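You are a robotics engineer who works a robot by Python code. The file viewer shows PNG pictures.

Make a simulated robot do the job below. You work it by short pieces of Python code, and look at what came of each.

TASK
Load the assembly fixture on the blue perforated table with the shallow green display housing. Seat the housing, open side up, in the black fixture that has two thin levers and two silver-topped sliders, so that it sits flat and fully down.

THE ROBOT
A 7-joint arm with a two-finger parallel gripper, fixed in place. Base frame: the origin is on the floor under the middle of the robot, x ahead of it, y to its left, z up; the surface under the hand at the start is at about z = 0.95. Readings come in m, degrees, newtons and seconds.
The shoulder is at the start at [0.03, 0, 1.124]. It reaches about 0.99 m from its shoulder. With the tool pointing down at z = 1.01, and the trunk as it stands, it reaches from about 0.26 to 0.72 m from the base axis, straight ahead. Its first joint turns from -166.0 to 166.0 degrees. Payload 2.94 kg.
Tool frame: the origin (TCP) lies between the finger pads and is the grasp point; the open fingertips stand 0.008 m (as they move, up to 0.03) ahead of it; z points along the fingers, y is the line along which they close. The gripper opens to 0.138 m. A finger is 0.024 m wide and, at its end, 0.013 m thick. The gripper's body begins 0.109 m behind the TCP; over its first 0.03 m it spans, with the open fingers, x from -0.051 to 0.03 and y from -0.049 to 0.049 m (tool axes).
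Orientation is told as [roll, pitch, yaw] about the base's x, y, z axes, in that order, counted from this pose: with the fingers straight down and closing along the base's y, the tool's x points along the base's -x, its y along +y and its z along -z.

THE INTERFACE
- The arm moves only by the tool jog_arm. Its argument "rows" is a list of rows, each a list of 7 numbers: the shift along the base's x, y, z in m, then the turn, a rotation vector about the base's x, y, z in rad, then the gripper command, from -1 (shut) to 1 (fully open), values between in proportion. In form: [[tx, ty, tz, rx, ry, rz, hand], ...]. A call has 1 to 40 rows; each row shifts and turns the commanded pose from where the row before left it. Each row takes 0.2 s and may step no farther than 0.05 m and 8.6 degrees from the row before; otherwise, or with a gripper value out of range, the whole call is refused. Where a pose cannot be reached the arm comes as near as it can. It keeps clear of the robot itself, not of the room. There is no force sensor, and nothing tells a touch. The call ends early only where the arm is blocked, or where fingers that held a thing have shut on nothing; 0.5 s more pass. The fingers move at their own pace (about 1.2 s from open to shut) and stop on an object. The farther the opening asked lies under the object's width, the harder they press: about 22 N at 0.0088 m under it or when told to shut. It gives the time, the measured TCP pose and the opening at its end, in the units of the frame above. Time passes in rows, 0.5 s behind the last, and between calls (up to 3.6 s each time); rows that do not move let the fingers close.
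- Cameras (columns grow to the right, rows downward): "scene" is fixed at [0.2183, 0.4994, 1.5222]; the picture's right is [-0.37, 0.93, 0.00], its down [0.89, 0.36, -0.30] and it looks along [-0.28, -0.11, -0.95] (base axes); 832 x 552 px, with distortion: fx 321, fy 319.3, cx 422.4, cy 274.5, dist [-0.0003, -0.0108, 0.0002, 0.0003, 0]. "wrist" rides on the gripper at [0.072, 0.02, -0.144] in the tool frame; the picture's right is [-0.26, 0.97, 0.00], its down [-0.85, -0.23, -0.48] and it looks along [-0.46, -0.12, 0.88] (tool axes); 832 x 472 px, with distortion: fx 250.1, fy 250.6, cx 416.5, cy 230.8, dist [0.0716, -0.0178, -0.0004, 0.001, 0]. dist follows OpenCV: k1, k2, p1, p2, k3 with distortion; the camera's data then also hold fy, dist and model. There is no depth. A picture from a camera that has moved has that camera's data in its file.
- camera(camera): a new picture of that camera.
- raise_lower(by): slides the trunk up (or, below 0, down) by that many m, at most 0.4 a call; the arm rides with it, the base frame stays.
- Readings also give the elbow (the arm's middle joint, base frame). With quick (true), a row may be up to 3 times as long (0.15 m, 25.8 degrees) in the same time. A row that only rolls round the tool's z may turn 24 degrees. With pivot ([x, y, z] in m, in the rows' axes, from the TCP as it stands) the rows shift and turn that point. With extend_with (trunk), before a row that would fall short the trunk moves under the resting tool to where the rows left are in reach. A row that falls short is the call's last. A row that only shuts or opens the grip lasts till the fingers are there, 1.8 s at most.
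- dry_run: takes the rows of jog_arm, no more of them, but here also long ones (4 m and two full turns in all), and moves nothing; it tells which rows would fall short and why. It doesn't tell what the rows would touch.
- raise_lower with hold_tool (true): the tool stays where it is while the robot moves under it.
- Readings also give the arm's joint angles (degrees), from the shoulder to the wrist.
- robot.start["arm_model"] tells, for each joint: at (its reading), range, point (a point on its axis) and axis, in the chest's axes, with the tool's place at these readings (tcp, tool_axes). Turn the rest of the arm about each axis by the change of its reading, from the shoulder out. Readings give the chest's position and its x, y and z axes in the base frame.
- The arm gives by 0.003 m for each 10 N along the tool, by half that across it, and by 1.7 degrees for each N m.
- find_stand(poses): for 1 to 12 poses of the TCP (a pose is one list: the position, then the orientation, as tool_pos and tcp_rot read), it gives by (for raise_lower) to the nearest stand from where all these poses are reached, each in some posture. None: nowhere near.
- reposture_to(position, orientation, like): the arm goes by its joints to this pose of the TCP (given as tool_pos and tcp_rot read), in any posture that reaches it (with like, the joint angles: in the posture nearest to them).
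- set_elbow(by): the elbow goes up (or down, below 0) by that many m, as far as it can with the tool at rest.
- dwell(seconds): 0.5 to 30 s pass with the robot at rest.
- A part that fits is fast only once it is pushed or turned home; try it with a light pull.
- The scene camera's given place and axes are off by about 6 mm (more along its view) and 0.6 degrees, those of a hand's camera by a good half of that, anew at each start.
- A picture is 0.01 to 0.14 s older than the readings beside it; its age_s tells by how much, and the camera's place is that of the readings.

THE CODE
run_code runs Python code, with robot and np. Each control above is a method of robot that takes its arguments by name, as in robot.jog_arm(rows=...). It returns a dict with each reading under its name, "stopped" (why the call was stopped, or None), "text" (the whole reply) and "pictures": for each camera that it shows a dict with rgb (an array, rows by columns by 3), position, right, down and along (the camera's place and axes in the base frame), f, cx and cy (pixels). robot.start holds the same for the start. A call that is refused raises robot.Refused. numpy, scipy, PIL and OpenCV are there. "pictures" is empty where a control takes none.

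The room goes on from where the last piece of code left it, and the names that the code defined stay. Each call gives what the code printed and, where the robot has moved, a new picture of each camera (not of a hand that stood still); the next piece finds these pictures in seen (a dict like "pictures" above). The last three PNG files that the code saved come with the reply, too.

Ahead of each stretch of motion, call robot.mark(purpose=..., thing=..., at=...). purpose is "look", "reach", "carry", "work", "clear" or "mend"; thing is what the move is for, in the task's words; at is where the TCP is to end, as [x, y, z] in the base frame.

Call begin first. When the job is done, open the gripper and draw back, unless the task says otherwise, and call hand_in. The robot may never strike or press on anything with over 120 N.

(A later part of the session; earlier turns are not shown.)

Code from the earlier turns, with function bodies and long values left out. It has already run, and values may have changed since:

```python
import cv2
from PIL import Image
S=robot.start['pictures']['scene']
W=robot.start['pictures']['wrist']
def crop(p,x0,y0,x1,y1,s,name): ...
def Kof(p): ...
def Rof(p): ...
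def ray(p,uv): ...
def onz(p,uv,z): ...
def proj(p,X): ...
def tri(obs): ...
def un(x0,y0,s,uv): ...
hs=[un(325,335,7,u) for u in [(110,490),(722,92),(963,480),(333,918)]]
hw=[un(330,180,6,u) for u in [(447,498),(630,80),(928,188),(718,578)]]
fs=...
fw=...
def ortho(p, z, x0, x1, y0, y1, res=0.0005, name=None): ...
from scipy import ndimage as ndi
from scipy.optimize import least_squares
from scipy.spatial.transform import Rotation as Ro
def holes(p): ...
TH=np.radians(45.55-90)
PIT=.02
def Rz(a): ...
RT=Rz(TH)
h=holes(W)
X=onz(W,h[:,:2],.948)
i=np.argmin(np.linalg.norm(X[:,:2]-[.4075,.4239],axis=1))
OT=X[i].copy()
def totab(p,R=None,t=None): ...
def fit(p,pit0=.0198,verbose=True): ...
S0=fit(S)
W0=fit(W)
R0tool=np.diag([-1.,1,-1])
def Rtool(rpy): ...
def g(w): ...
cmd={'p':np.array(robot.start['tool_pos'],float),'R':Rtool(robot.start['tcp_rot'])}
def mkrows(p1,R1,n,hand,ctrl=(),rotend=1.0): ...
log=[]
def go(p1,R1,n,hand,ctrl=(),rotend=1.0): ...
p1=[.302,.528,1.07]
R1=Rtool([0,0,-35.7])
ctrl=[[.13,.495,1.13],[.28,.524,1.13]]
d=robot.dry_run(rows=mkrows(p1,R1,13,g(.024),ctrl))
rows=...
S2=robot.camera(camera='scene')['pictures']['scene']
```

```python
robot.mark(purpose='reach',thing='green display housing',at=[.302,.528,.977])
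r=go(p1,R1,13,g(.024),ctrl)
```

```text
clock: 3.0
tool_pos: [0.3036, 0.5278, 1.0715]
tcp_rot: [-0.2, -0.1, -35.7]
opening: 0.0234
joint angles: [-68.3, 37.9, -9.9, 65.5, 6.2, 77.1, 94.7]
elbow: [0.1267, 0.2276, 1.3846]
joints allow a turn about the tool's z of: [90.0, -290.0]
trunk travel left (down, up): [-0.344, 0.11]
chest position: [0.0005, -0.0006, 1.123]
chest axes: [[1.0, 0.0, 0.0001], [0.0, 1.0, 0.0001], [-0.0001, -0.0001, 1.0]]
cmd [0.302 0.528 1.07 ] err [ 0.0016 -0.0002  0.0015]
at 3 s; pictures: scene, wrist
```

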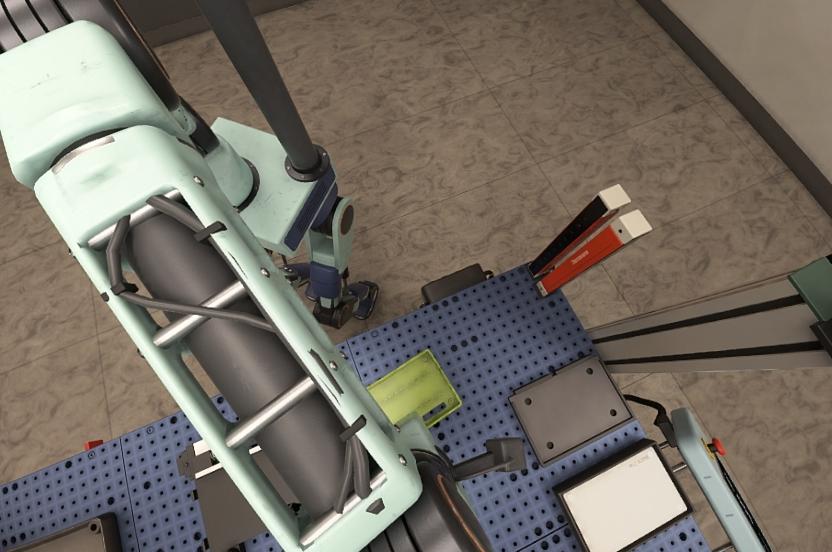

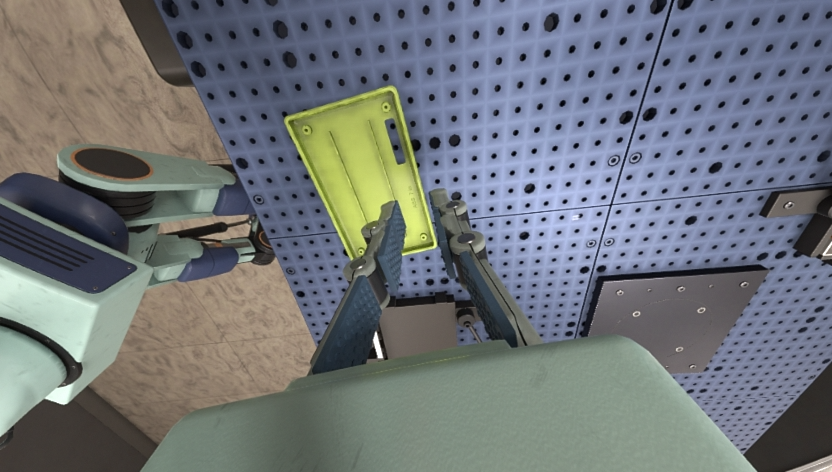

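```python
rr=robot.camera(camera='wrist');print(rr['text'])
w1=rr['pictures']['wrist'];print({a:b for a,b in w1.items() if a!='rgb'}); print(seen['wrist']['position'], r['pictures'].keys())
W1=fit(w1)
crop(w1,270,70,490,290,5,'a.png');crop(w1,360,175,480,275,10,'b.png');crop(w1,360,280,500,370,9,'c.png')
```

```text
taken
{'position': array([0.2544, 0.5869, 1.2135]), 'right': array([ 0.7762,  0.6305, -0.    ]), 'down': array([ 0.5542, -0.6823,  0.4768]), 'along': array([ 0.3006, -0.37  , -0.8791]), 'f': 250.1, 'cx': 416.5, 'cy': 230.8, 'fy': 250.6, 'dist': array([ 0.0716, -0.0178, -0.0004,  0.001 ,  0.    ]), 'model': 'radial', 'age_s': 0.052}
[0.2544 0.5869 1.2135] dict_keys([])
434 437 med 0.039665544340209635 pos [-0.2263  0.0063  0.2678] nom [-0.2236  0.0091  0.2655] rot [ 0.1082 -0.1967  0.1737]
at 3 s; pictures: a.png, b.png, c.png
```

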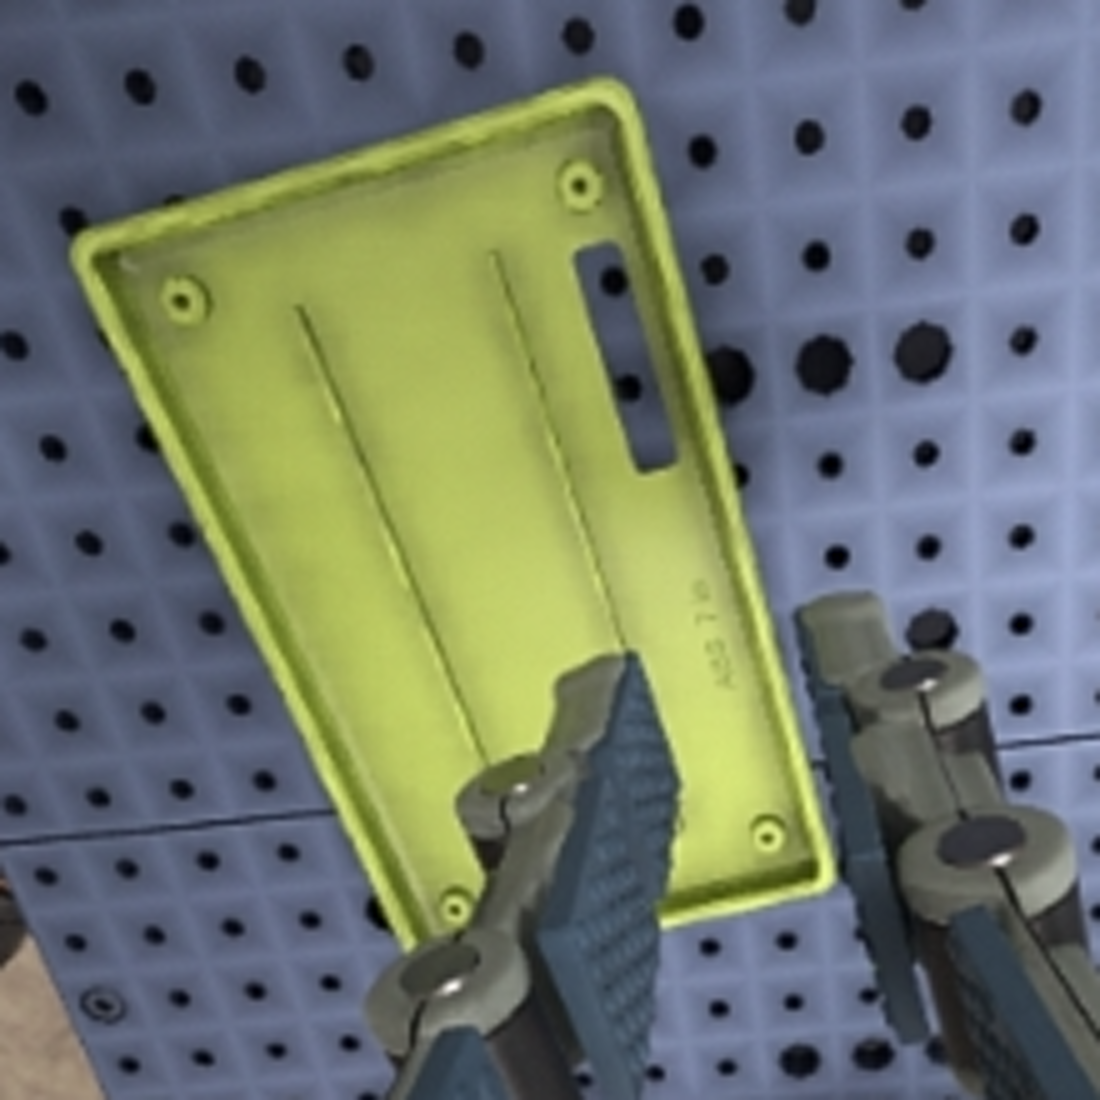

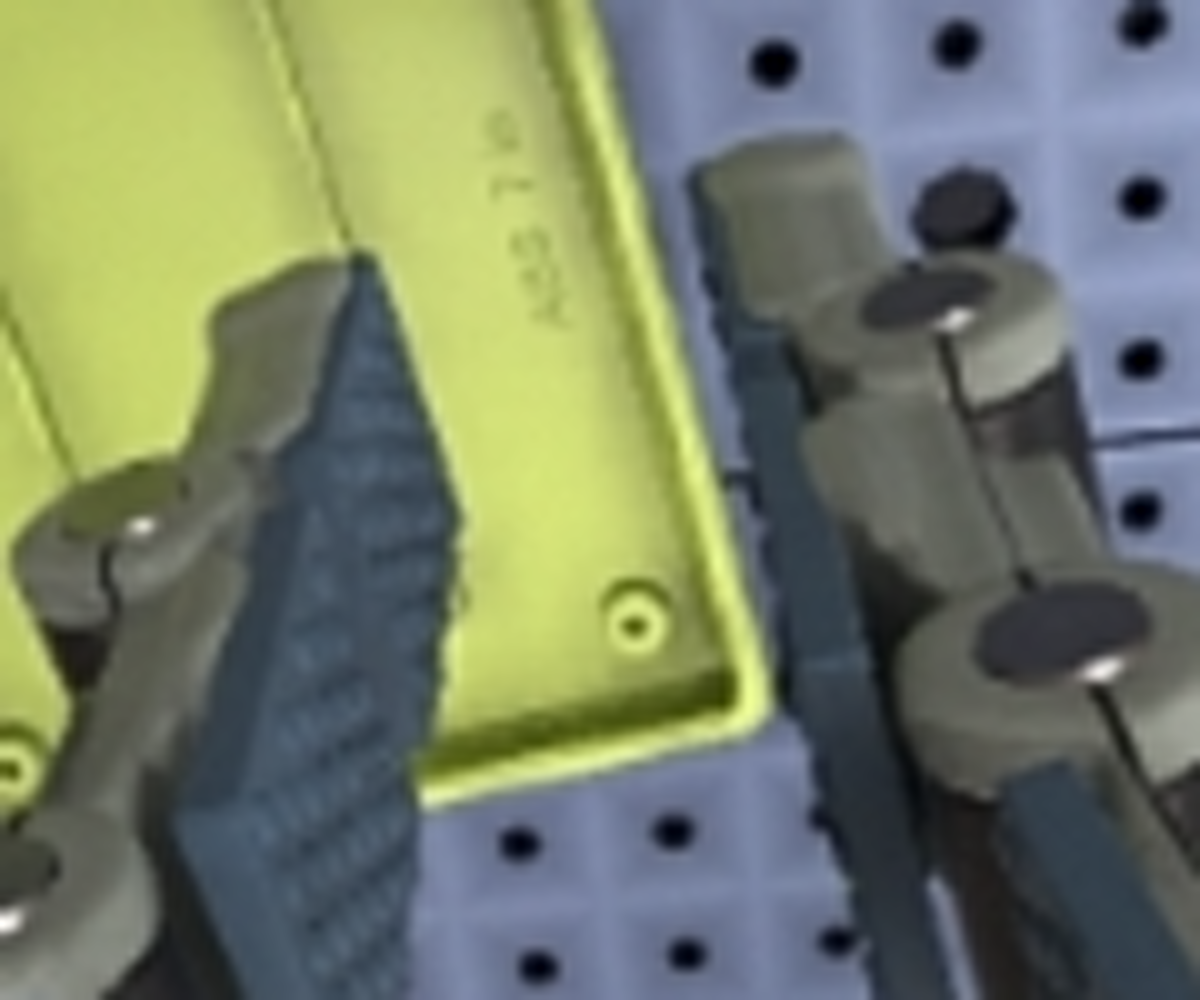

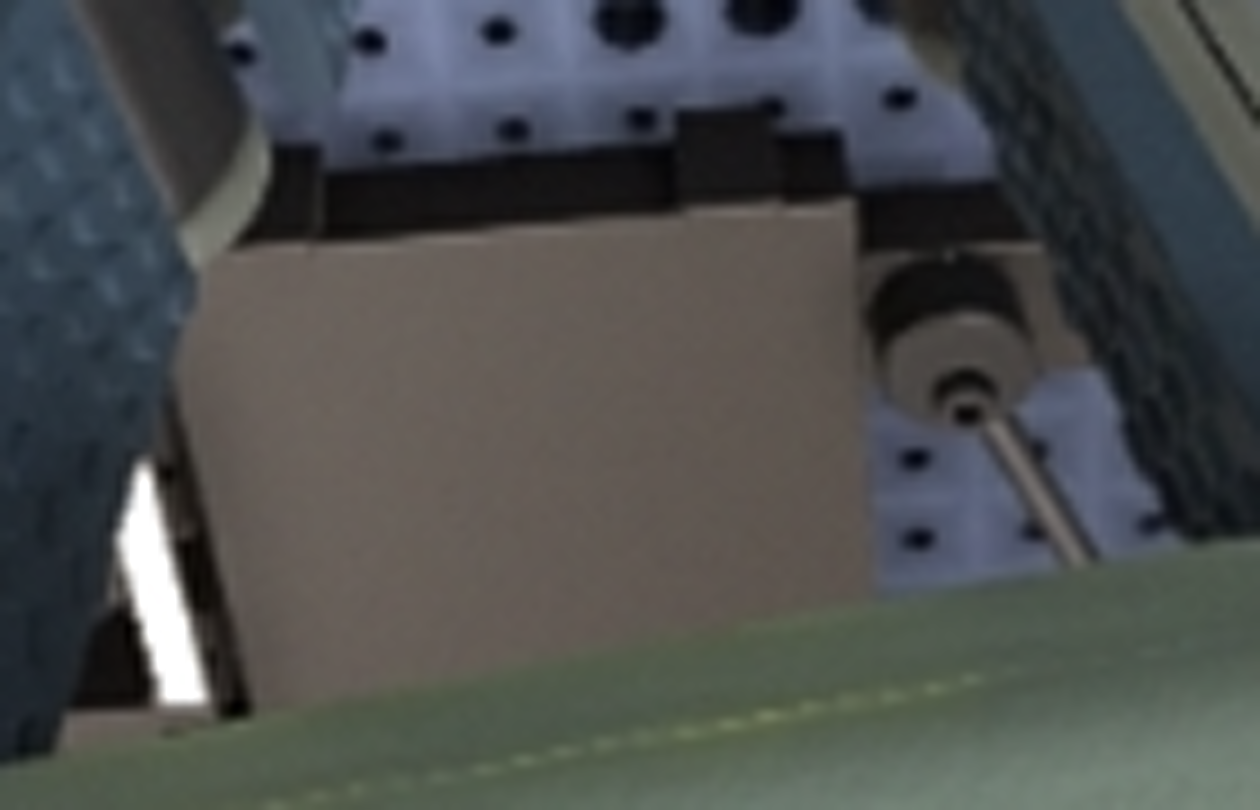

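```python
# nominal mount
Rm=np.array([[-0.26,0.97,0],[-0.85,-0.23,-0.48],[-0.46,-0.12,0.88]]).T;u_,_,vt=np.linalg.svd(Rm);Rm=u_@vt
for rd,p in ((robot.start,W),(r,w1)):
    Rt=Rtool(rd['tcp_rot']);print(Rt.T@(p['position']-np.array(rd['tool_pos'])),(Rt.T@Rof(p)).T.ravel())
print(r['tool_pos'],r['tcp_rot'])
Rm=Rtool(robot.start['tcp_rot']).T@Rof(W);tm=Rtool(robot.start['tcp_rot']).T@(W['position']-np.array(robot.start['tool_pos']))
Wt=totab(w1,Rm,tm)
def onpl(p,uv,ax,val):
    d=ray(p,uv);o=np.array(p['position']);return o+d*((val-o[ax])/d[:,ax])[:,None]
for uv,x in (((372,255),.012),((460,515),-.012),((690,172),.012)):
    px=un(360,175,10,uv);print(onpl(Wt,px,0,x),onpl(Wt,px,2,.03),onpl(Wt,px,2,.025))
bs=[(190,500),(700,171),(880,465),(356,820)];bw0=[(494,467),(650,124),(868,207),(694,527)];bw1=[(454,909),(182,301),(579,186),(767,836)]
for a,b,c in zip(bs,bw0,bw1): print(*tri([(S0,un(325,335,7,a)),(W0,un(330,180,6,b)),(W1,un(270,70,5,c))]))
def tortho(p,z,a0,a1,b0,b1,res=.0002,name=None,c=(0,0),ang=0,gain=1,ticks=True):
    A,B=np.meshgrid(np.arange(a0,a1,res),np.arange(b1,b0,-res))
    X=np.c_[A.ravel(),B.ravel(),np.full(A.size,z)]@Rz(ang).T+[c[0],c[1],0]
    uv=proj(p,X).astype(np.float32)
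    im=cv2.remap(np.ascontiguousarray(p['rgb']),uv[:,0].reshape(A.shape),uv[:,1].reshape(A.shape),cv2.INTER_CUBIC)
    im=np.clip(im.astype(float)*gain,0,255).astype(np.uint8)
    if ticks:
        for a in np.arange(np.ceil(a0*100),a1*100):
            x=int(round((a/100-a0)/res));cv2.line(im,(x,0),(x,10),(255,0,0));cv2.putText(im,str(int(a*10)),(x-10,24),0,.4,(255,0,0))
        for b in np.arange(np.ceil(b0*100),b1*100):
            y=int(round((b1-b/100)/res));cv2.line(im,(0,y),(10,y),(255,0,0));cv2.putText(im,str(int(b*10)),(12,y+4),0,.4,(255,0,0))
    if name: Image.fromarray(im).save(name)
    return im
for p,n in ((S0,'a'),(W0,'b'),(W1,'c')): tortho(p,.012,-.1,.1,-.065,.065,name=n+'.png',c=(-.1407,-.052),ang=np.radians(8.75))
```

```text
[ 0.0731  0.0181 -0.1447] [-0.2604  0.9655  0.0007 -0.8491 -0.2287 -0.4762 -0.4596 -0.1246  0.8793]
[ 0.0742  0.0188 -0.1422] [-0.2624  0.965  -0.0029 -0.8491 -0.2323 -0.4745 -0.4585 -0.122   0.8803]
[0.3036, 0.5278, 1.0715] [-0.2, -0.1, -35.7]
[[ 0.012  -0.0134  0.0263]] [[ 0.0107 -0.0141  0.03  ]] [[ 0.0125 -0.0132  0.025 ]]
[[-0.012  -0.0139  0.0302]] [[-0.0119 -0.0139  0.03  ]] [[-0.0094 -0.0129  0.025 ]]
[[0.012  0.0104 0.0266]] [[0.0108 0.0103 0.03  ]] [[0.0126 0.0105 0.025 ]]
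[-0.0629 -0.0815  0.0054] [array([-0.,  0.]), array([-0. ,  0.1]), array([-0.1, -0.3])]
[-0.2054 -0.1026  0.0043] [array([ 0.3, -0. ]), array([-0.4,  0.2]), array([ 0.2, -0.3])]
[-0.2169 -0.0231  0.0054] [array([ 0. , -0.2]), array([0., 0.]), array([0.2, 0.2])]
[-0.0744 -0.0017  0.0039] [array([ 0.2, -0.1]), array([-0.2,  0.3]), array([ 0.1, -0.5])]
at 3 s; pictures: a.png, b.png, c.png
```

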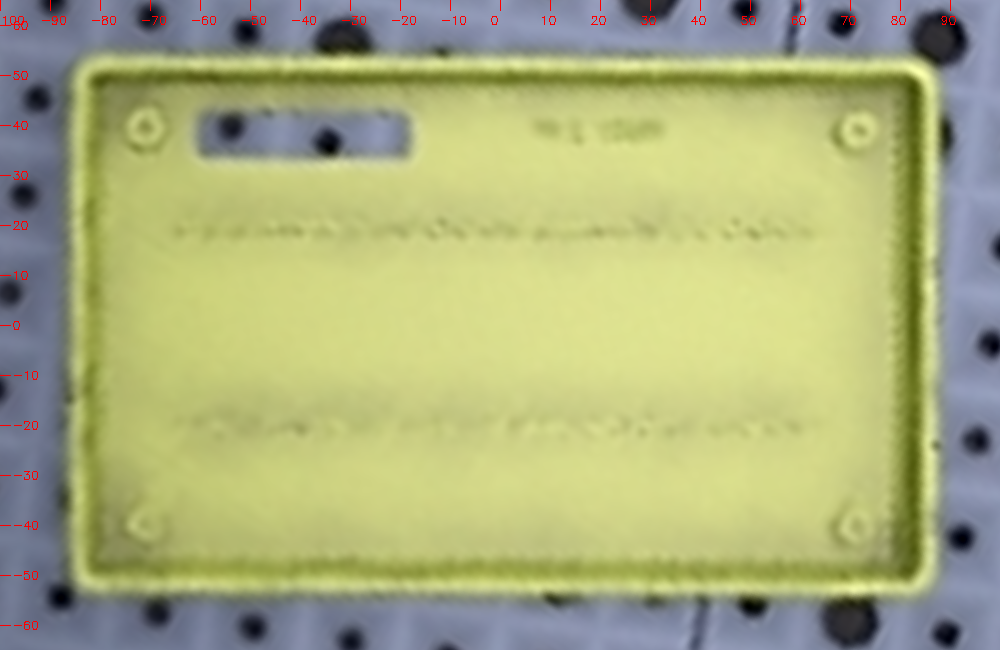

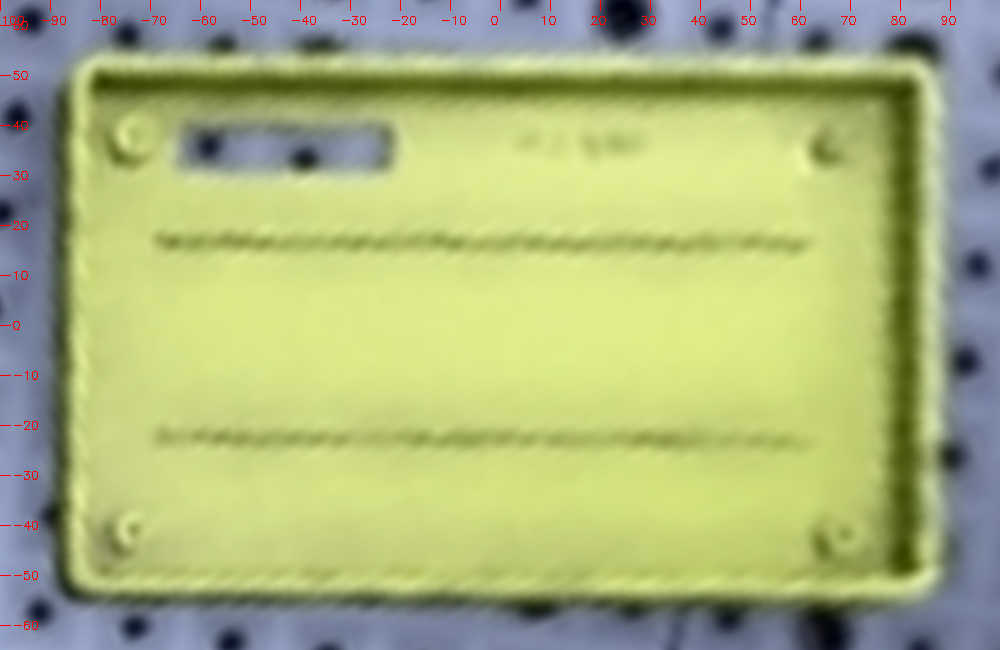

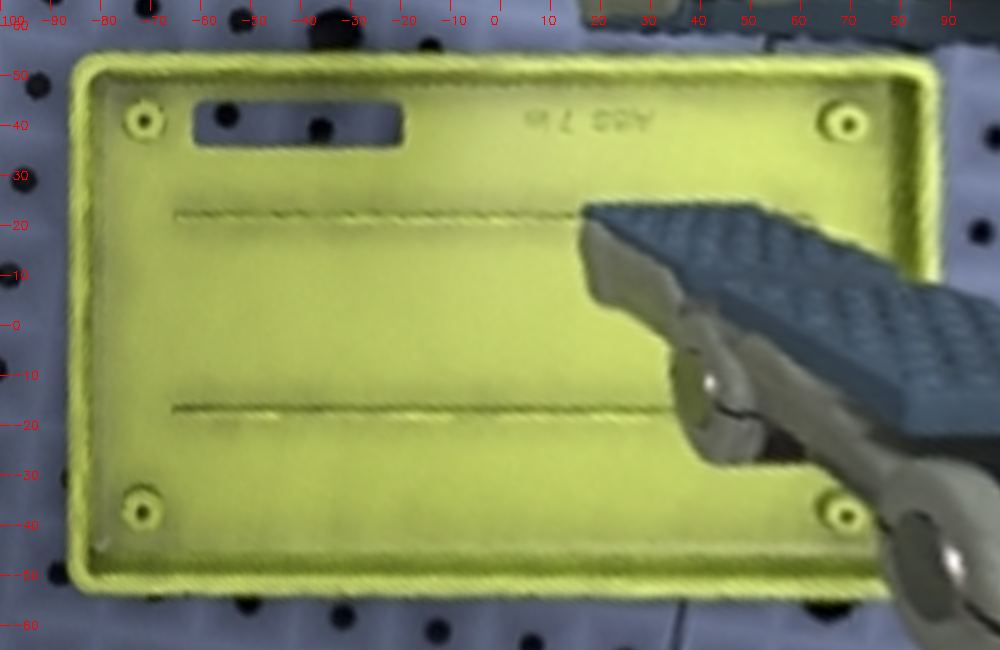

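```python
tm2=tm+[.0006,.0019,0]
def tooltab(q):
    R=Rof(q)@Rm.T;return np.array(q['position'])-R@tm2,R
def toolbase(p):
    R=Rof(p)@Rm.T;return np.array(p['position'])-R@tm,R
def rpy(R): return Ro.from_matrix(R@R0tool.T).as_euler('xyz',degrees=True)
pt,Rt=tooltab(W1);pb,Rb=toolbase(w1);print(pt,rpy(Rt),pb,rpy(Rb))
tip=pt+Rt@[0,0,.03]
hc=np.array([-.1399,-.0522,0]);ha=np.radians(8.45)
tgt=hc+Rz(ha)@[0,.052,.0042]
dlt=RT@(tgt-tip);print(tip,tgt,dlt)
p2=(cmd['p']+pb)/2+dlt;print(p2)
robot.mark(purpose='reach',thing='green display housing',at=[float(x) for x in p2])
r=go(p2,Rtool([0,0,-36.0]),8,g(.024))
```

```text
[-0.1498 -0.0018  0.1234] [ 0.1074 -0.2561  8.805 ] [0.3032 0.5294 1.0688] [  0.0303  -0.0453 -35.8185]
[-0.1497 -0.0018  0.0934] [-0.1475 -0.0008  0.0042] [ 0.0022 -0.0008 -0.0892]
[0.3048 0.5279 0.9802]
clock: 4.9
tool_pos: [0.3056, 0.5289, 0.9808]
tcp_rot: [-0.1, -0.1, -36.0]
opening: 0.0232
joint angles: [-68.1, 41.9, -9.3, 73.5, 6.8, 65.3, 94.4]
elbow: [0.1338, 0.2452, 1.3686]
joints allow a turn about the tool's z of: [100.0, -300.0]
trunk travel left (down, up): [-0.344, 0.11]
chest position: [0.0005, -0.0008, 1.123]
chest axes: [[1.0, 0.0, 0.0002], [0.0, 1.0, 0.0003], [-0.0002, -0.0003, 1.0]]
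cmd [0.3048 0.5279 0.9802] err [0.0008 0.001  0.0006]
at 5 s; pictures: scene, wrist
```

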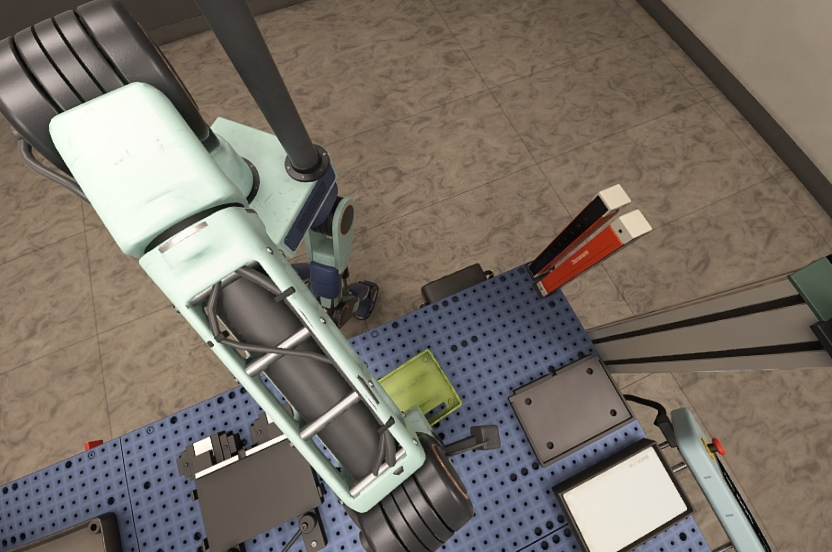

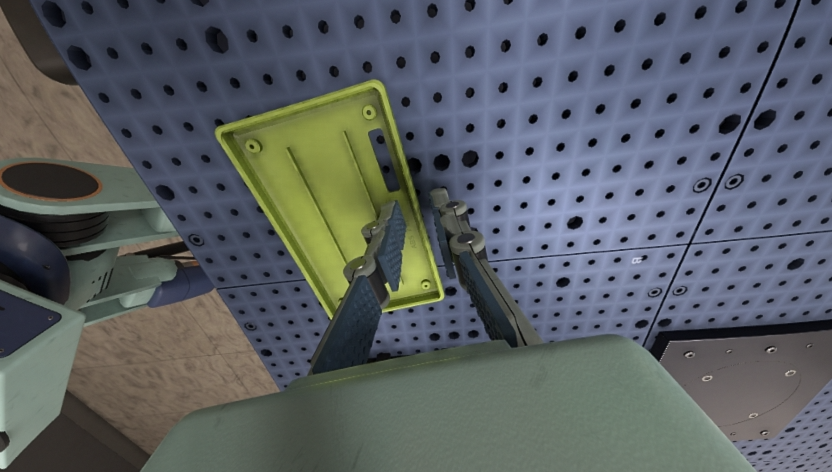

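```python
w2=seen['wrist'];W2=fit(w2)
def state(q):
    pt,Rt=tooltab(q);pb,Rb=toolbase(q['raw']);print('tab',pt,rpy(Rt),'tip',pt+Rt@[0,0,.03],'base',pb,rpy(Rb),'cmd',cmd['p'])
state(W2)
crop(w2,200,65,490,325,4,'a.png');crop(w2,360,165,480,265,10,'b.png')
tortho(W2,.012,-.1,.1,-.065,.075,name='c.png',c=hc,ang=ha);
```

```text
234 234 med 0.04378193026067834 pos [-0.2248  0.0073  0.1794] nom [-0.2202  0.0101  0.1788] rot [ 0.198  -0.2151  0.2256]
tab [-0.1483 -0.0014  0.035 ] [ 0.0901 -0.2805  8.3681] tip [-0.1482 -0.0014  0.005 ] base [0.3058 0.5271 0.9822] [ -0.075   -0.0392 -36.3071] cmd [0.3048 0.5279 0.9802]
at 5 s; pictures: a.png, b.png, c.png
```

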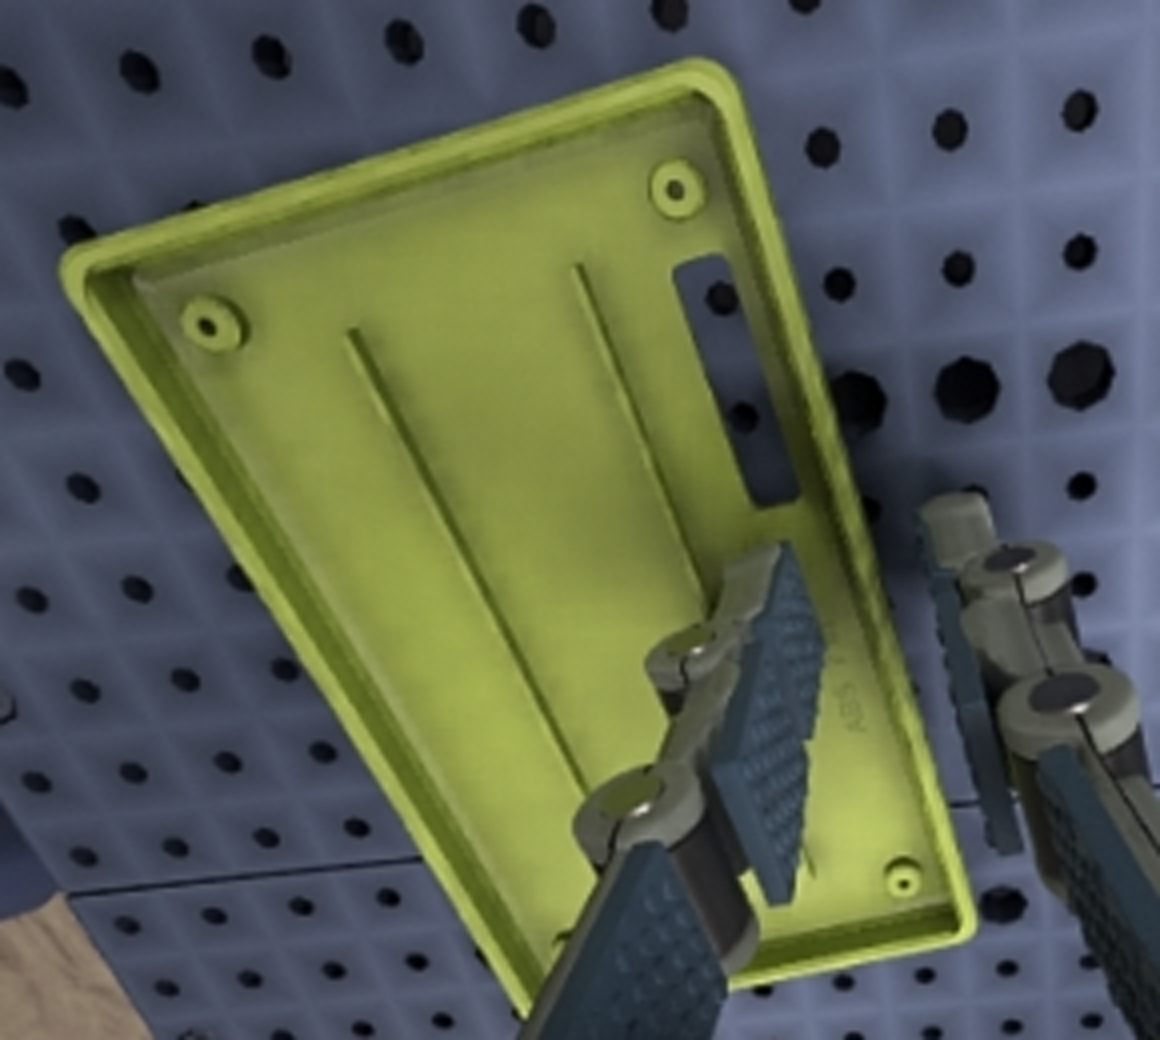

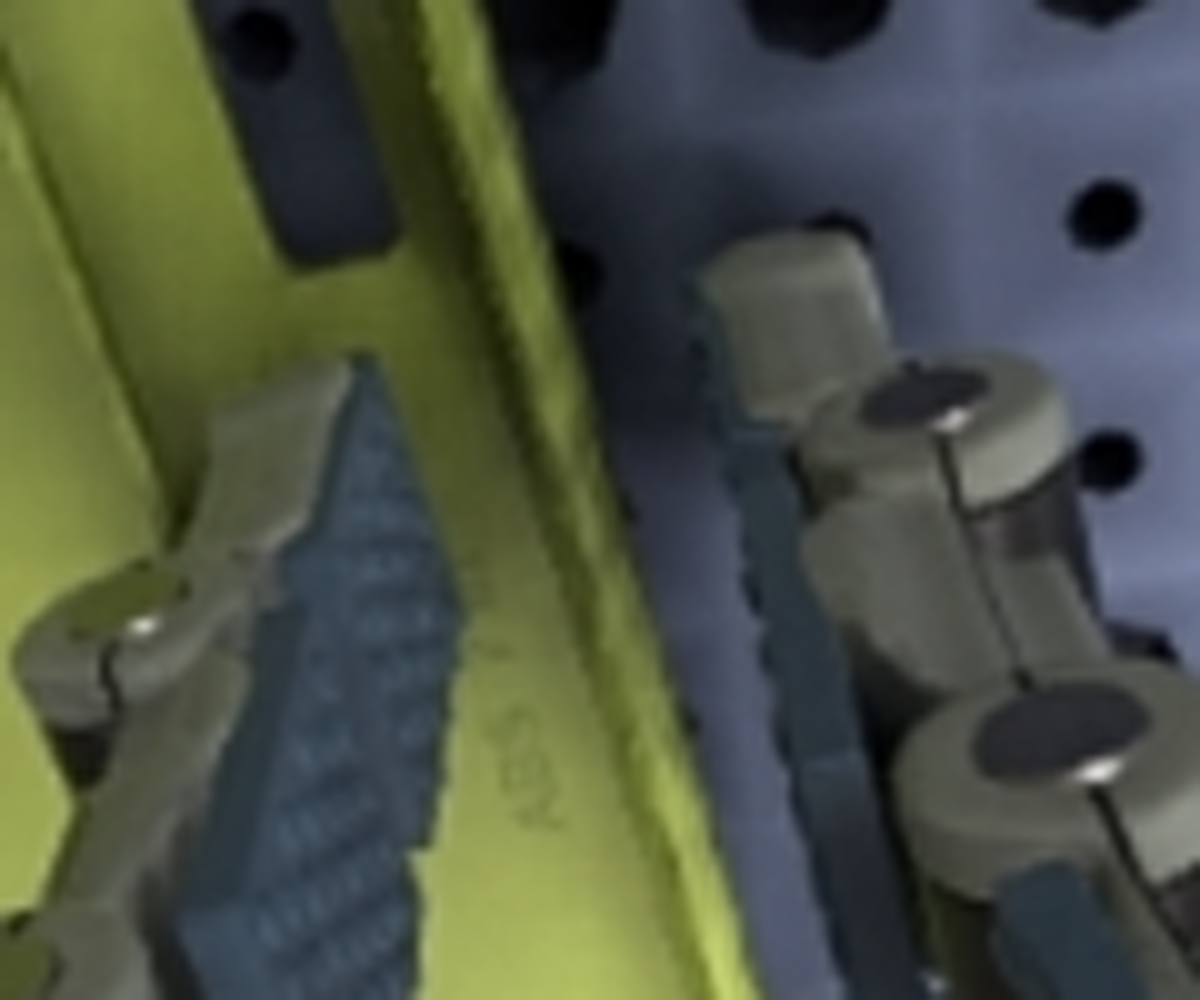

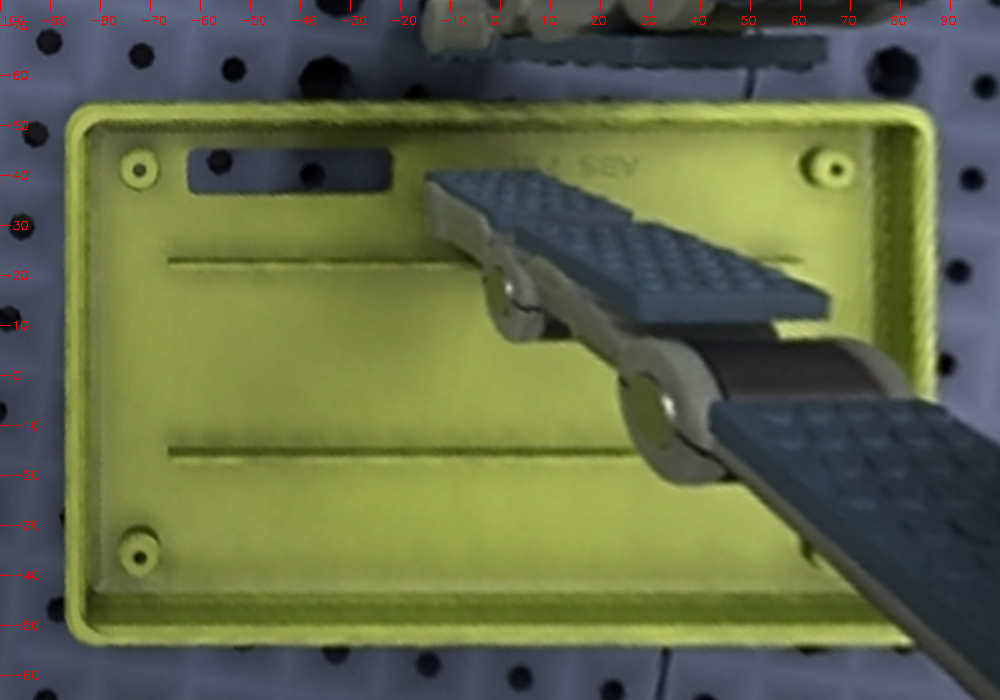

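```python
dl=RT@np.array([.0003,.0006,-.0013])
robot.mark(purpose='reach',thing='green display housing',at=[float(x) for x in cmd['p']+dl])
r=robot.jog_arm(rows=[[*map(float,dl),0,0,0,g(.012)],[0,0,0,0,0,0,-1]]);cmd['p']=cmd['p']+dl;print(r['text'])
```

```text
clock: 5.6
tool_pos: [0.3061, 0.5285, 0.9806]
tcp_rot: [-0.1, -0.1, -36.0]
opening: 0.0036
joint angles: [-68.0, 42.1, -9.3, 73.4, 6.8, 65.1, 94.3]
elbow: [0.1359, 0.2455, 1.3672]
joints allow a turn about the tool's z of: [100.0, -300.0]
trunk travel left (down, up): [-0.344, 0.11]
chest position: [0.0004, -0.0007, 1.123]
chest axes: [[1.0, 0.0, 0.0002], [0.0, 1.0, 0.0003], [-0.0002, -0.0003, 1.0]]
at 6 s; pictures: scene, wrist
```

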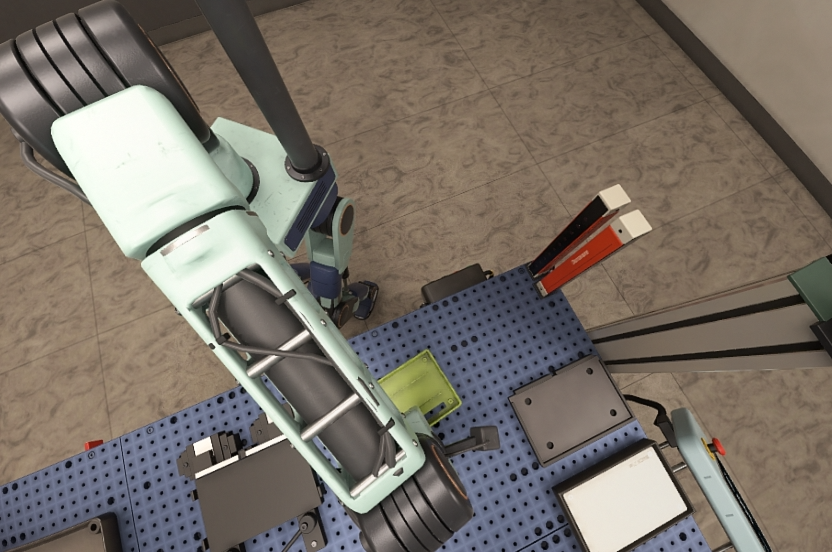

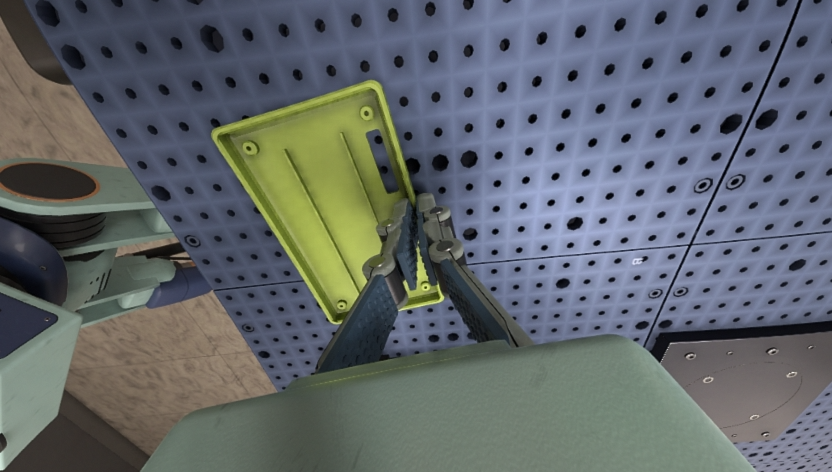

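```python
w3=seen['wrist'];W3=fit(w3);state(W3)
for p,n in ((S0,'a'),(W0,'b'),(W1,'c')): tortho(p,.018,0,.23,-.11,.08,name=n+'.png',gain=1.6)
```

```text
235 236 med 0.04647053862865391 pos [-0.2243  0.0083  0.1776] nom [-0.2199  0.0109  0.1774] rot [ 0.0835 -0.2114  0.0617]
tab [-0.1479 -0.0004  0.0332] [ 0.1293 -0.2483  8.3509] tip [-0.1478 -0.0003  0.0032] base [0.3069 0.528  0.9807] [  0.0773  -0.0271 -36.1607] cmd [0.3055 0.5281 0.9789]
at 6 s; pictures: a.png, b.png, c.png
```

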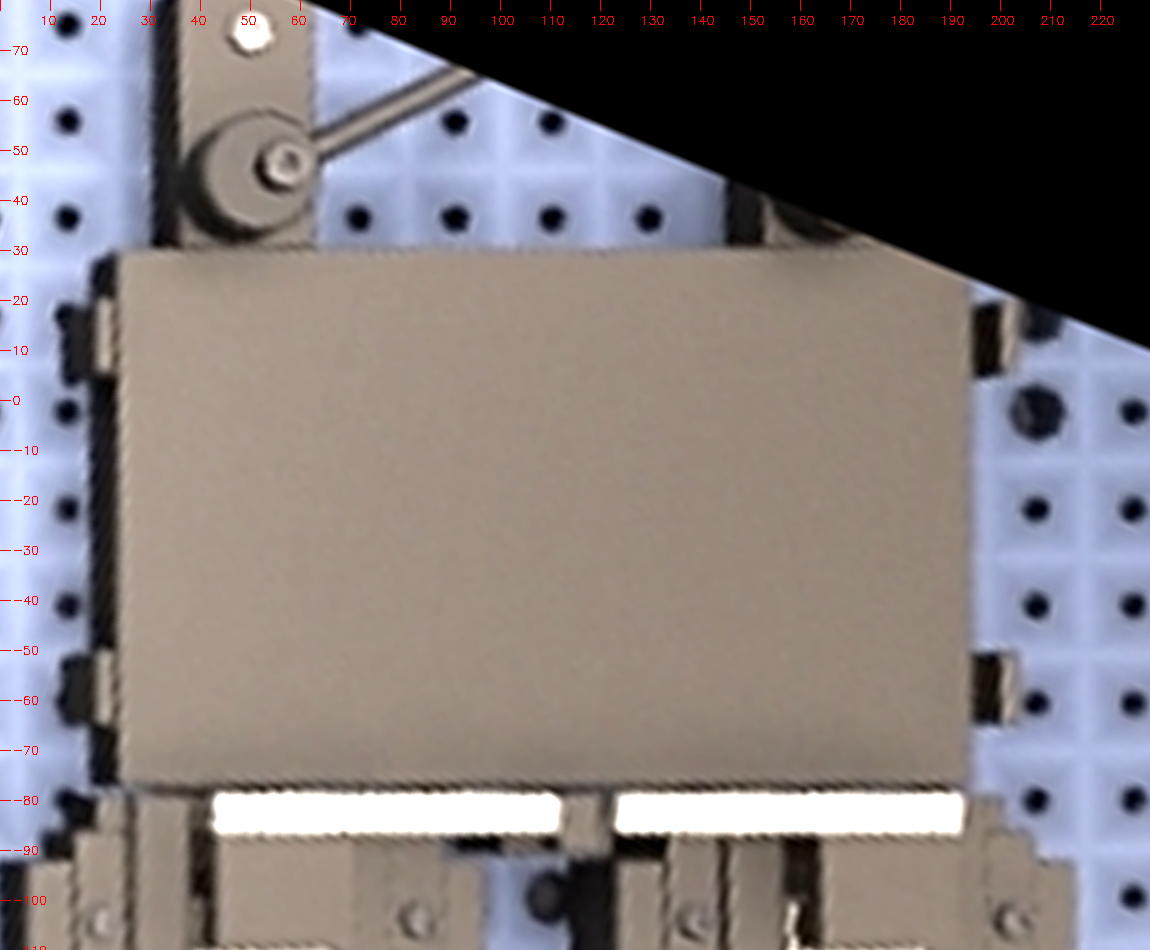

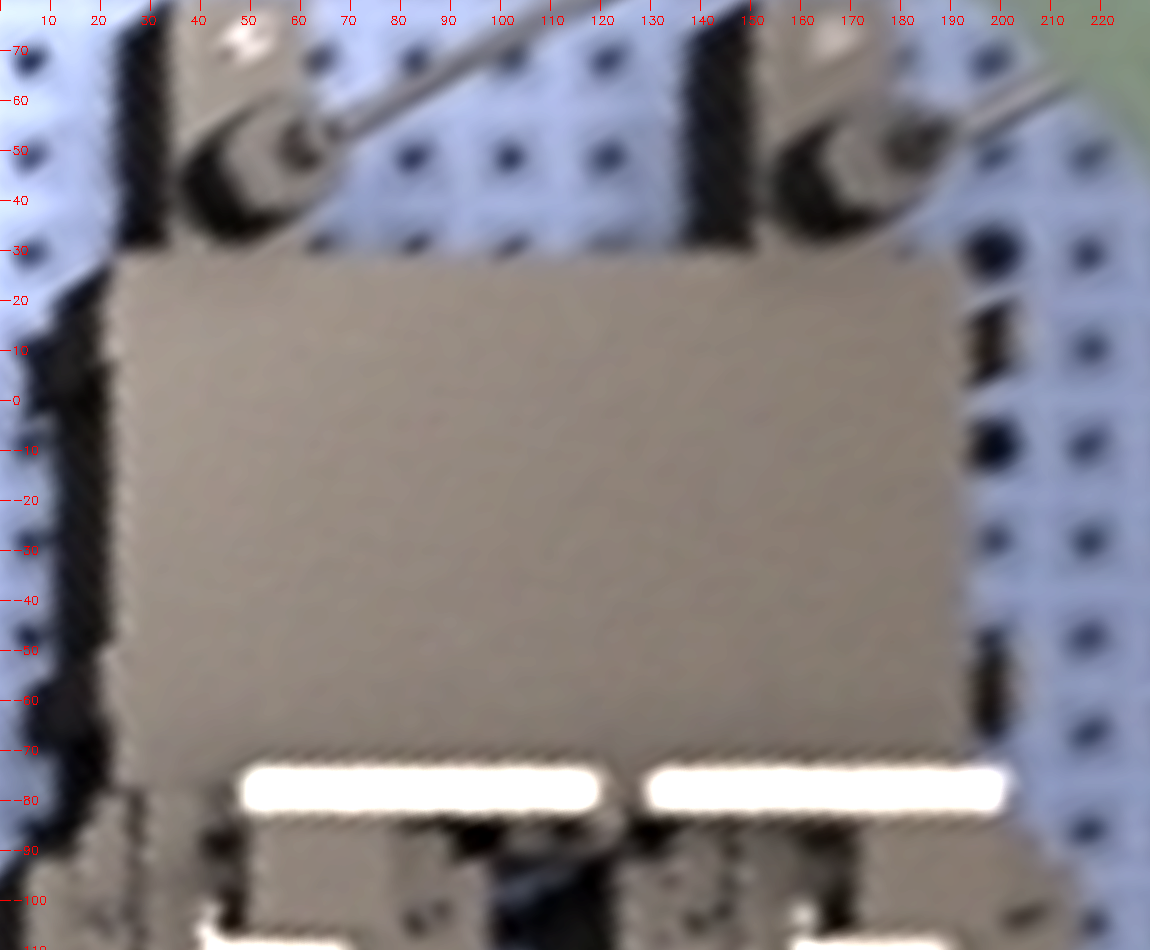

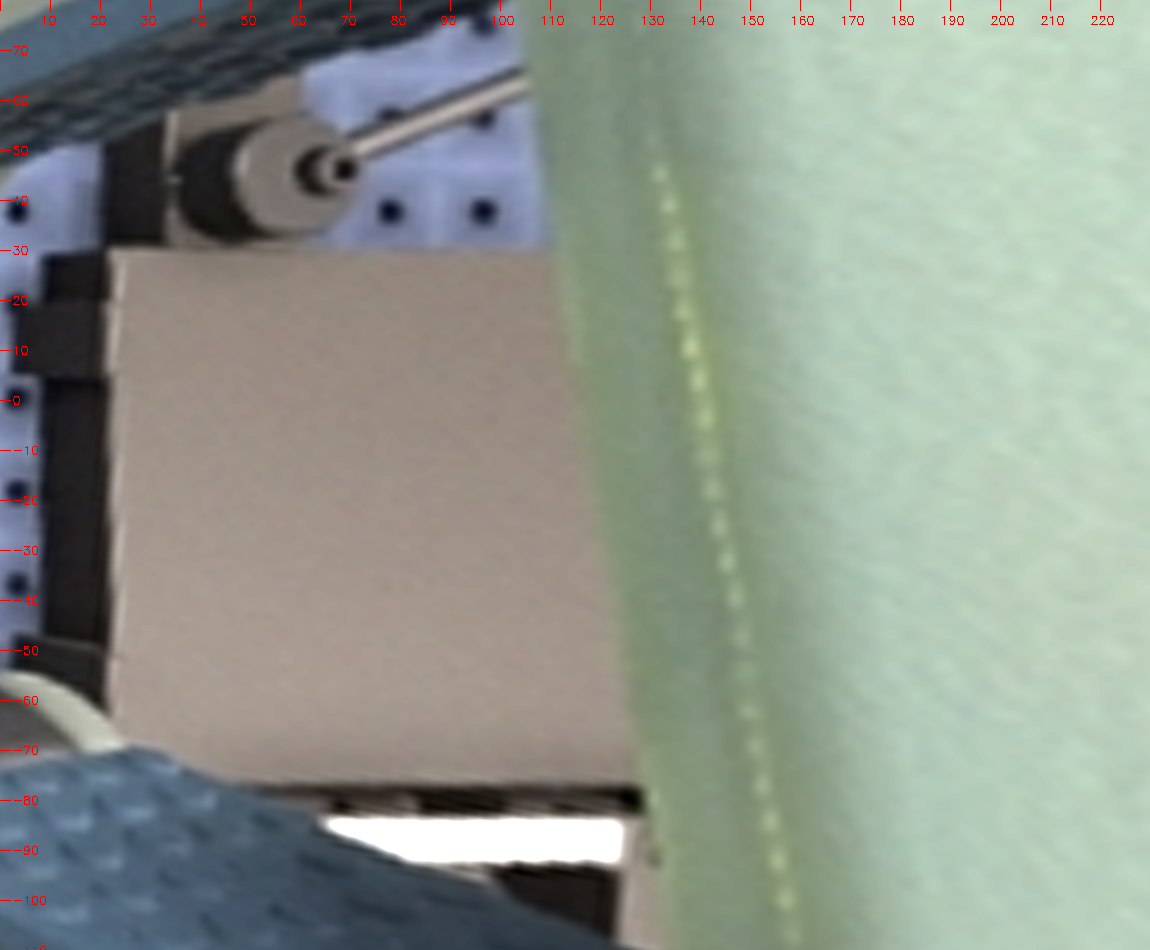

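```python
fc=np.array([.110,-.0232,.015])
pt3,Rt3=tooltab(W3)
pend=cmd['p']+RT@(fc+[0,.052,pt3[2]]-pt3);print(pend)
robot.mark(purpose='carry',thing='green display housing',at=[float(x) for x in pend])
p0=cmd['p'].copy()
r=go(p0+RT@[.03,.003,.06],Rtool([0,0,-37.0]),7,-1,ctrl=[p0+[0,0,.05]])
```

```text
[0.51   0.3684 0.9939]
clock: 7.5
tool_pos: [0.3302, 0.5094, 1.0397]
tcp_rot: [0.1, -0.1, -37.1]
opening: 0.0036
joint angles: [-65.5, 38.1, -10.0, 70.4, 6.5, 71.9, 92.7]
elbow: [0.1389, 0.2219, 1.3857]
joints allow a turn about the tool's z of: [90.0, -290.0]
trunk travel left (down, up): [-0.344, 0.11]
chest position: [0.0006, -0.0004, 1.123]
chest axes: [[1.0, 0.0, 0.0], [0.0, 1.0, -0.0001], [0.0, 0.0001, 1.0]]
cmd [0.329  0.5093 1.0389] err [0.0012 0.0001 0.0008]
at 7 s; pictures: scene, wrist
```

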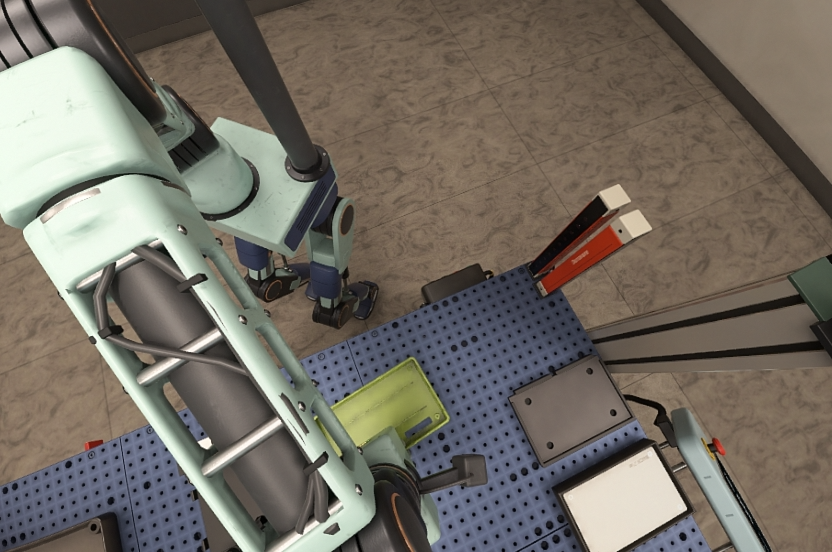

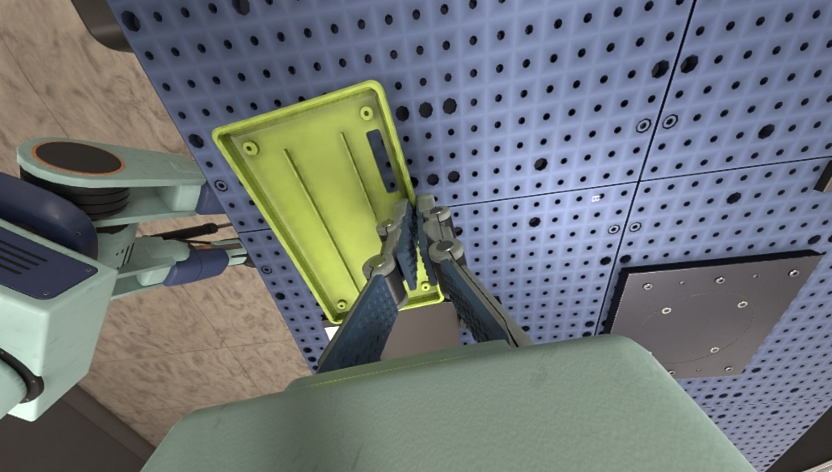

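```python
w4=seen['wrist'];s4=seen['scene'];W4=fit(w4);state(W4)
def samp(im,uv): return ndi.map_coordinates(im,[uv[:,1],uv[:,0]],order=1)
def rimedges(q,c,R,L=.173,Wd=.1076,H=.0128,sides=(0,1,2,3)):
    im=q['rgb'].astype(float);ch=(im[...,0]+im[...,1])/2-im[...,2]
    out=[]
    for sd in sides:
        ax=sd%2;sg=1 if sd<2 else -1;half=(L,Wd)[ax]/2;oth=(Wd,L)[ax]/2
        for t in np.arange(-oth+.008,oth-.008,.002):
            ds=np.linspace(-.004,.004,81);P=np.zeros((81,3));P[:,ax]=sg*(half+ds);P[:,1-ax]=t;P[:,2]=H
            uv=proj(q,P@R.T+c)
            if uv.min()<1 or uv[:,0].max()>im.shape[1]-2 or uv[:,1].max()>im.shape[0]-2: continue
            v=samp(ch,uv)
            if v[:25].min()<25 or v[-12:].max()>22: continue
            i=np.argmin(np.gradient(ndi.gaussian_filter1d(v,3)));hi=v[max(0,i-20):i+1].max();lo=v[i:i+22].min();mid=(hi+lo)/2
            js=np.where((v[:-1]>=mid)&(v[1:]<mid))[0]
            if not len(js): continue
            j=js[np.argmin(abs(js-i))];f=(v[j]-mid)/(v[j]-v[j+1]);out.append([sd,t,*(uv[j]*(1-f)+uv[j+1]*f)])
    return np.array(out)
def rimres(q,E,c,R,L,Wd,H):
    d=ray(q,E[:,2:])@R;o=(q['position']-c)@R;P=o+d*((H-o[2])/d[:,2])[:,None]
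    sd=E[:,0].astype(int);ax=sd%2;sg=np.where(sd<2,1,-1)
    return sg*P[np.arange(len(P)),ax]-np.where(ax==0,L,Wd)/2
obs=[(q,rimedges(q,hc,Rz(ha),sides=s)) for q,s in ((S0,(0,1,2,3)),(W0,(0,1)),(W1,(0,2,3)),(W2,(0,2,3)))]
f=lambda x:np.concatenate([rimres(q,E,np.array([x[0],x[1],0]),Rz(x[2]),*x[3:6]) for q,E in obs])*1000
rs=least_squares(f,[hc[0],hc[1],ha,.173,.1076,.0128],loss='cauchy',f_scale=.15,x_scale=.001);print(rs.x,np.degrees(rs.x[2]),np.median(abs(rs.fun)))
HL,HW,HH=rs.x[3:]
for q,E in obs+[(W2,rimedges(W2,hc,Rz(ha),sides=(1,)))]:
    e=rimres(q,E,np.array([*rs.x[:2],0]),Rz(rs.x[2]),HL,HW,HH)*1000;print([(int(s),round(float(np.median(e[E[:,0]==s])),2)) for s in np.unique(E[:,0])])
bias1=np.median(e)/1000
def hpose(q,c,R,dof=6):
    for it in range(2):
        E=rimedges(q,c,R,HL,HW,HH)
        def mk(x):
            if dof==3: x=np.array([x[0],x[1],0,0,0,x[2]])
            return c+x[:3],Ro.from_rotvec(x[3:]).as_matrix()@R
        rs=least_squares(lambda x:(rimres(q,E,*mk(x),HL,HW,HH)-bias1*(E[:,0]==1))*1000,np.zeros(dof),loss='cauchy',f_scale=.15,x_scale=.001)
        c,R=mk(rs.x)
    print('housing',c,np.degrees(Ro.from_matrix(R).as_rotvec()),np.median(abs(rs.fun)),np.bincount(E[:,0].astype(int)));return c,R
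c3,R3=hpose(W3,hc,Rz(ha),3);hpose(W3,hc,Rz(ha),6)
hcam=Rof(W3).T@(c3-W3['position']);hRcam=Rof(W3).T@R3
def hpred(q): return q['position']+Rof(q)@hcam,Rof(q)@hRcam
c,R=hpred(W4);print('pred',c,np.degrees(Ro.from_matrix(R).as_rotvec()));c4,R4=hpose(W4,c,R)
crop(w3,200,65,490,335,4,'a.png');crop(w4,200,65,490,335,4,'b.png')
```

```text
348 348 med 0.04542824826364722 pos [-0.1938  0.0131  0.2366] nom [-0.1898  0.0162  0.2351] rot [ 0.1721 -0.2308  0.0643]
tab [-0.1178  0.0035  0.092 ] [ 0.2995 -0.1686  7.3578] tip [-0.1177  0.0037  0.062 ] base [0.331  0.5102 1.0382] [  0.1582   0.0822 -37.1563] cmd [0.329  0.5093 1.0389]
[-0.1401 -0.0519  0.1473  0.1738  0.108   0.0123] 8.437827510783338 0.10309696953544889
[(0, 0.0), (1, 0.01), (2, -0.01), (3, -0.04)]
[(0, 0.43), (1, -0.02)]
[(0, 0.01), (2, 0.01), (3, 0.05)]
[(0, -0.18), (2, -0.02), (3, 0.0)]
[(1, 0.42)]
housing [-0.1393 -0.0516  0.    ] [0.    0.    8.755] 0.04979576334853894 [17 38 46 79]
housing [-0.1393 -0.0516 -0.0001] [-0.141   0.003   8.7525] 0.048635783389566756 [17 38 46 79]
pred [-0.1102 -0.0478  0.0587] [0.1652 0.09   7.7625]
housing [-0.1101 -0.0476  0.0586] [-0.0242 -0.0877  7.8715] 0.054275761481446805 [18 40 46 79]
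at 7 s; pictures: a.png, b.png
```

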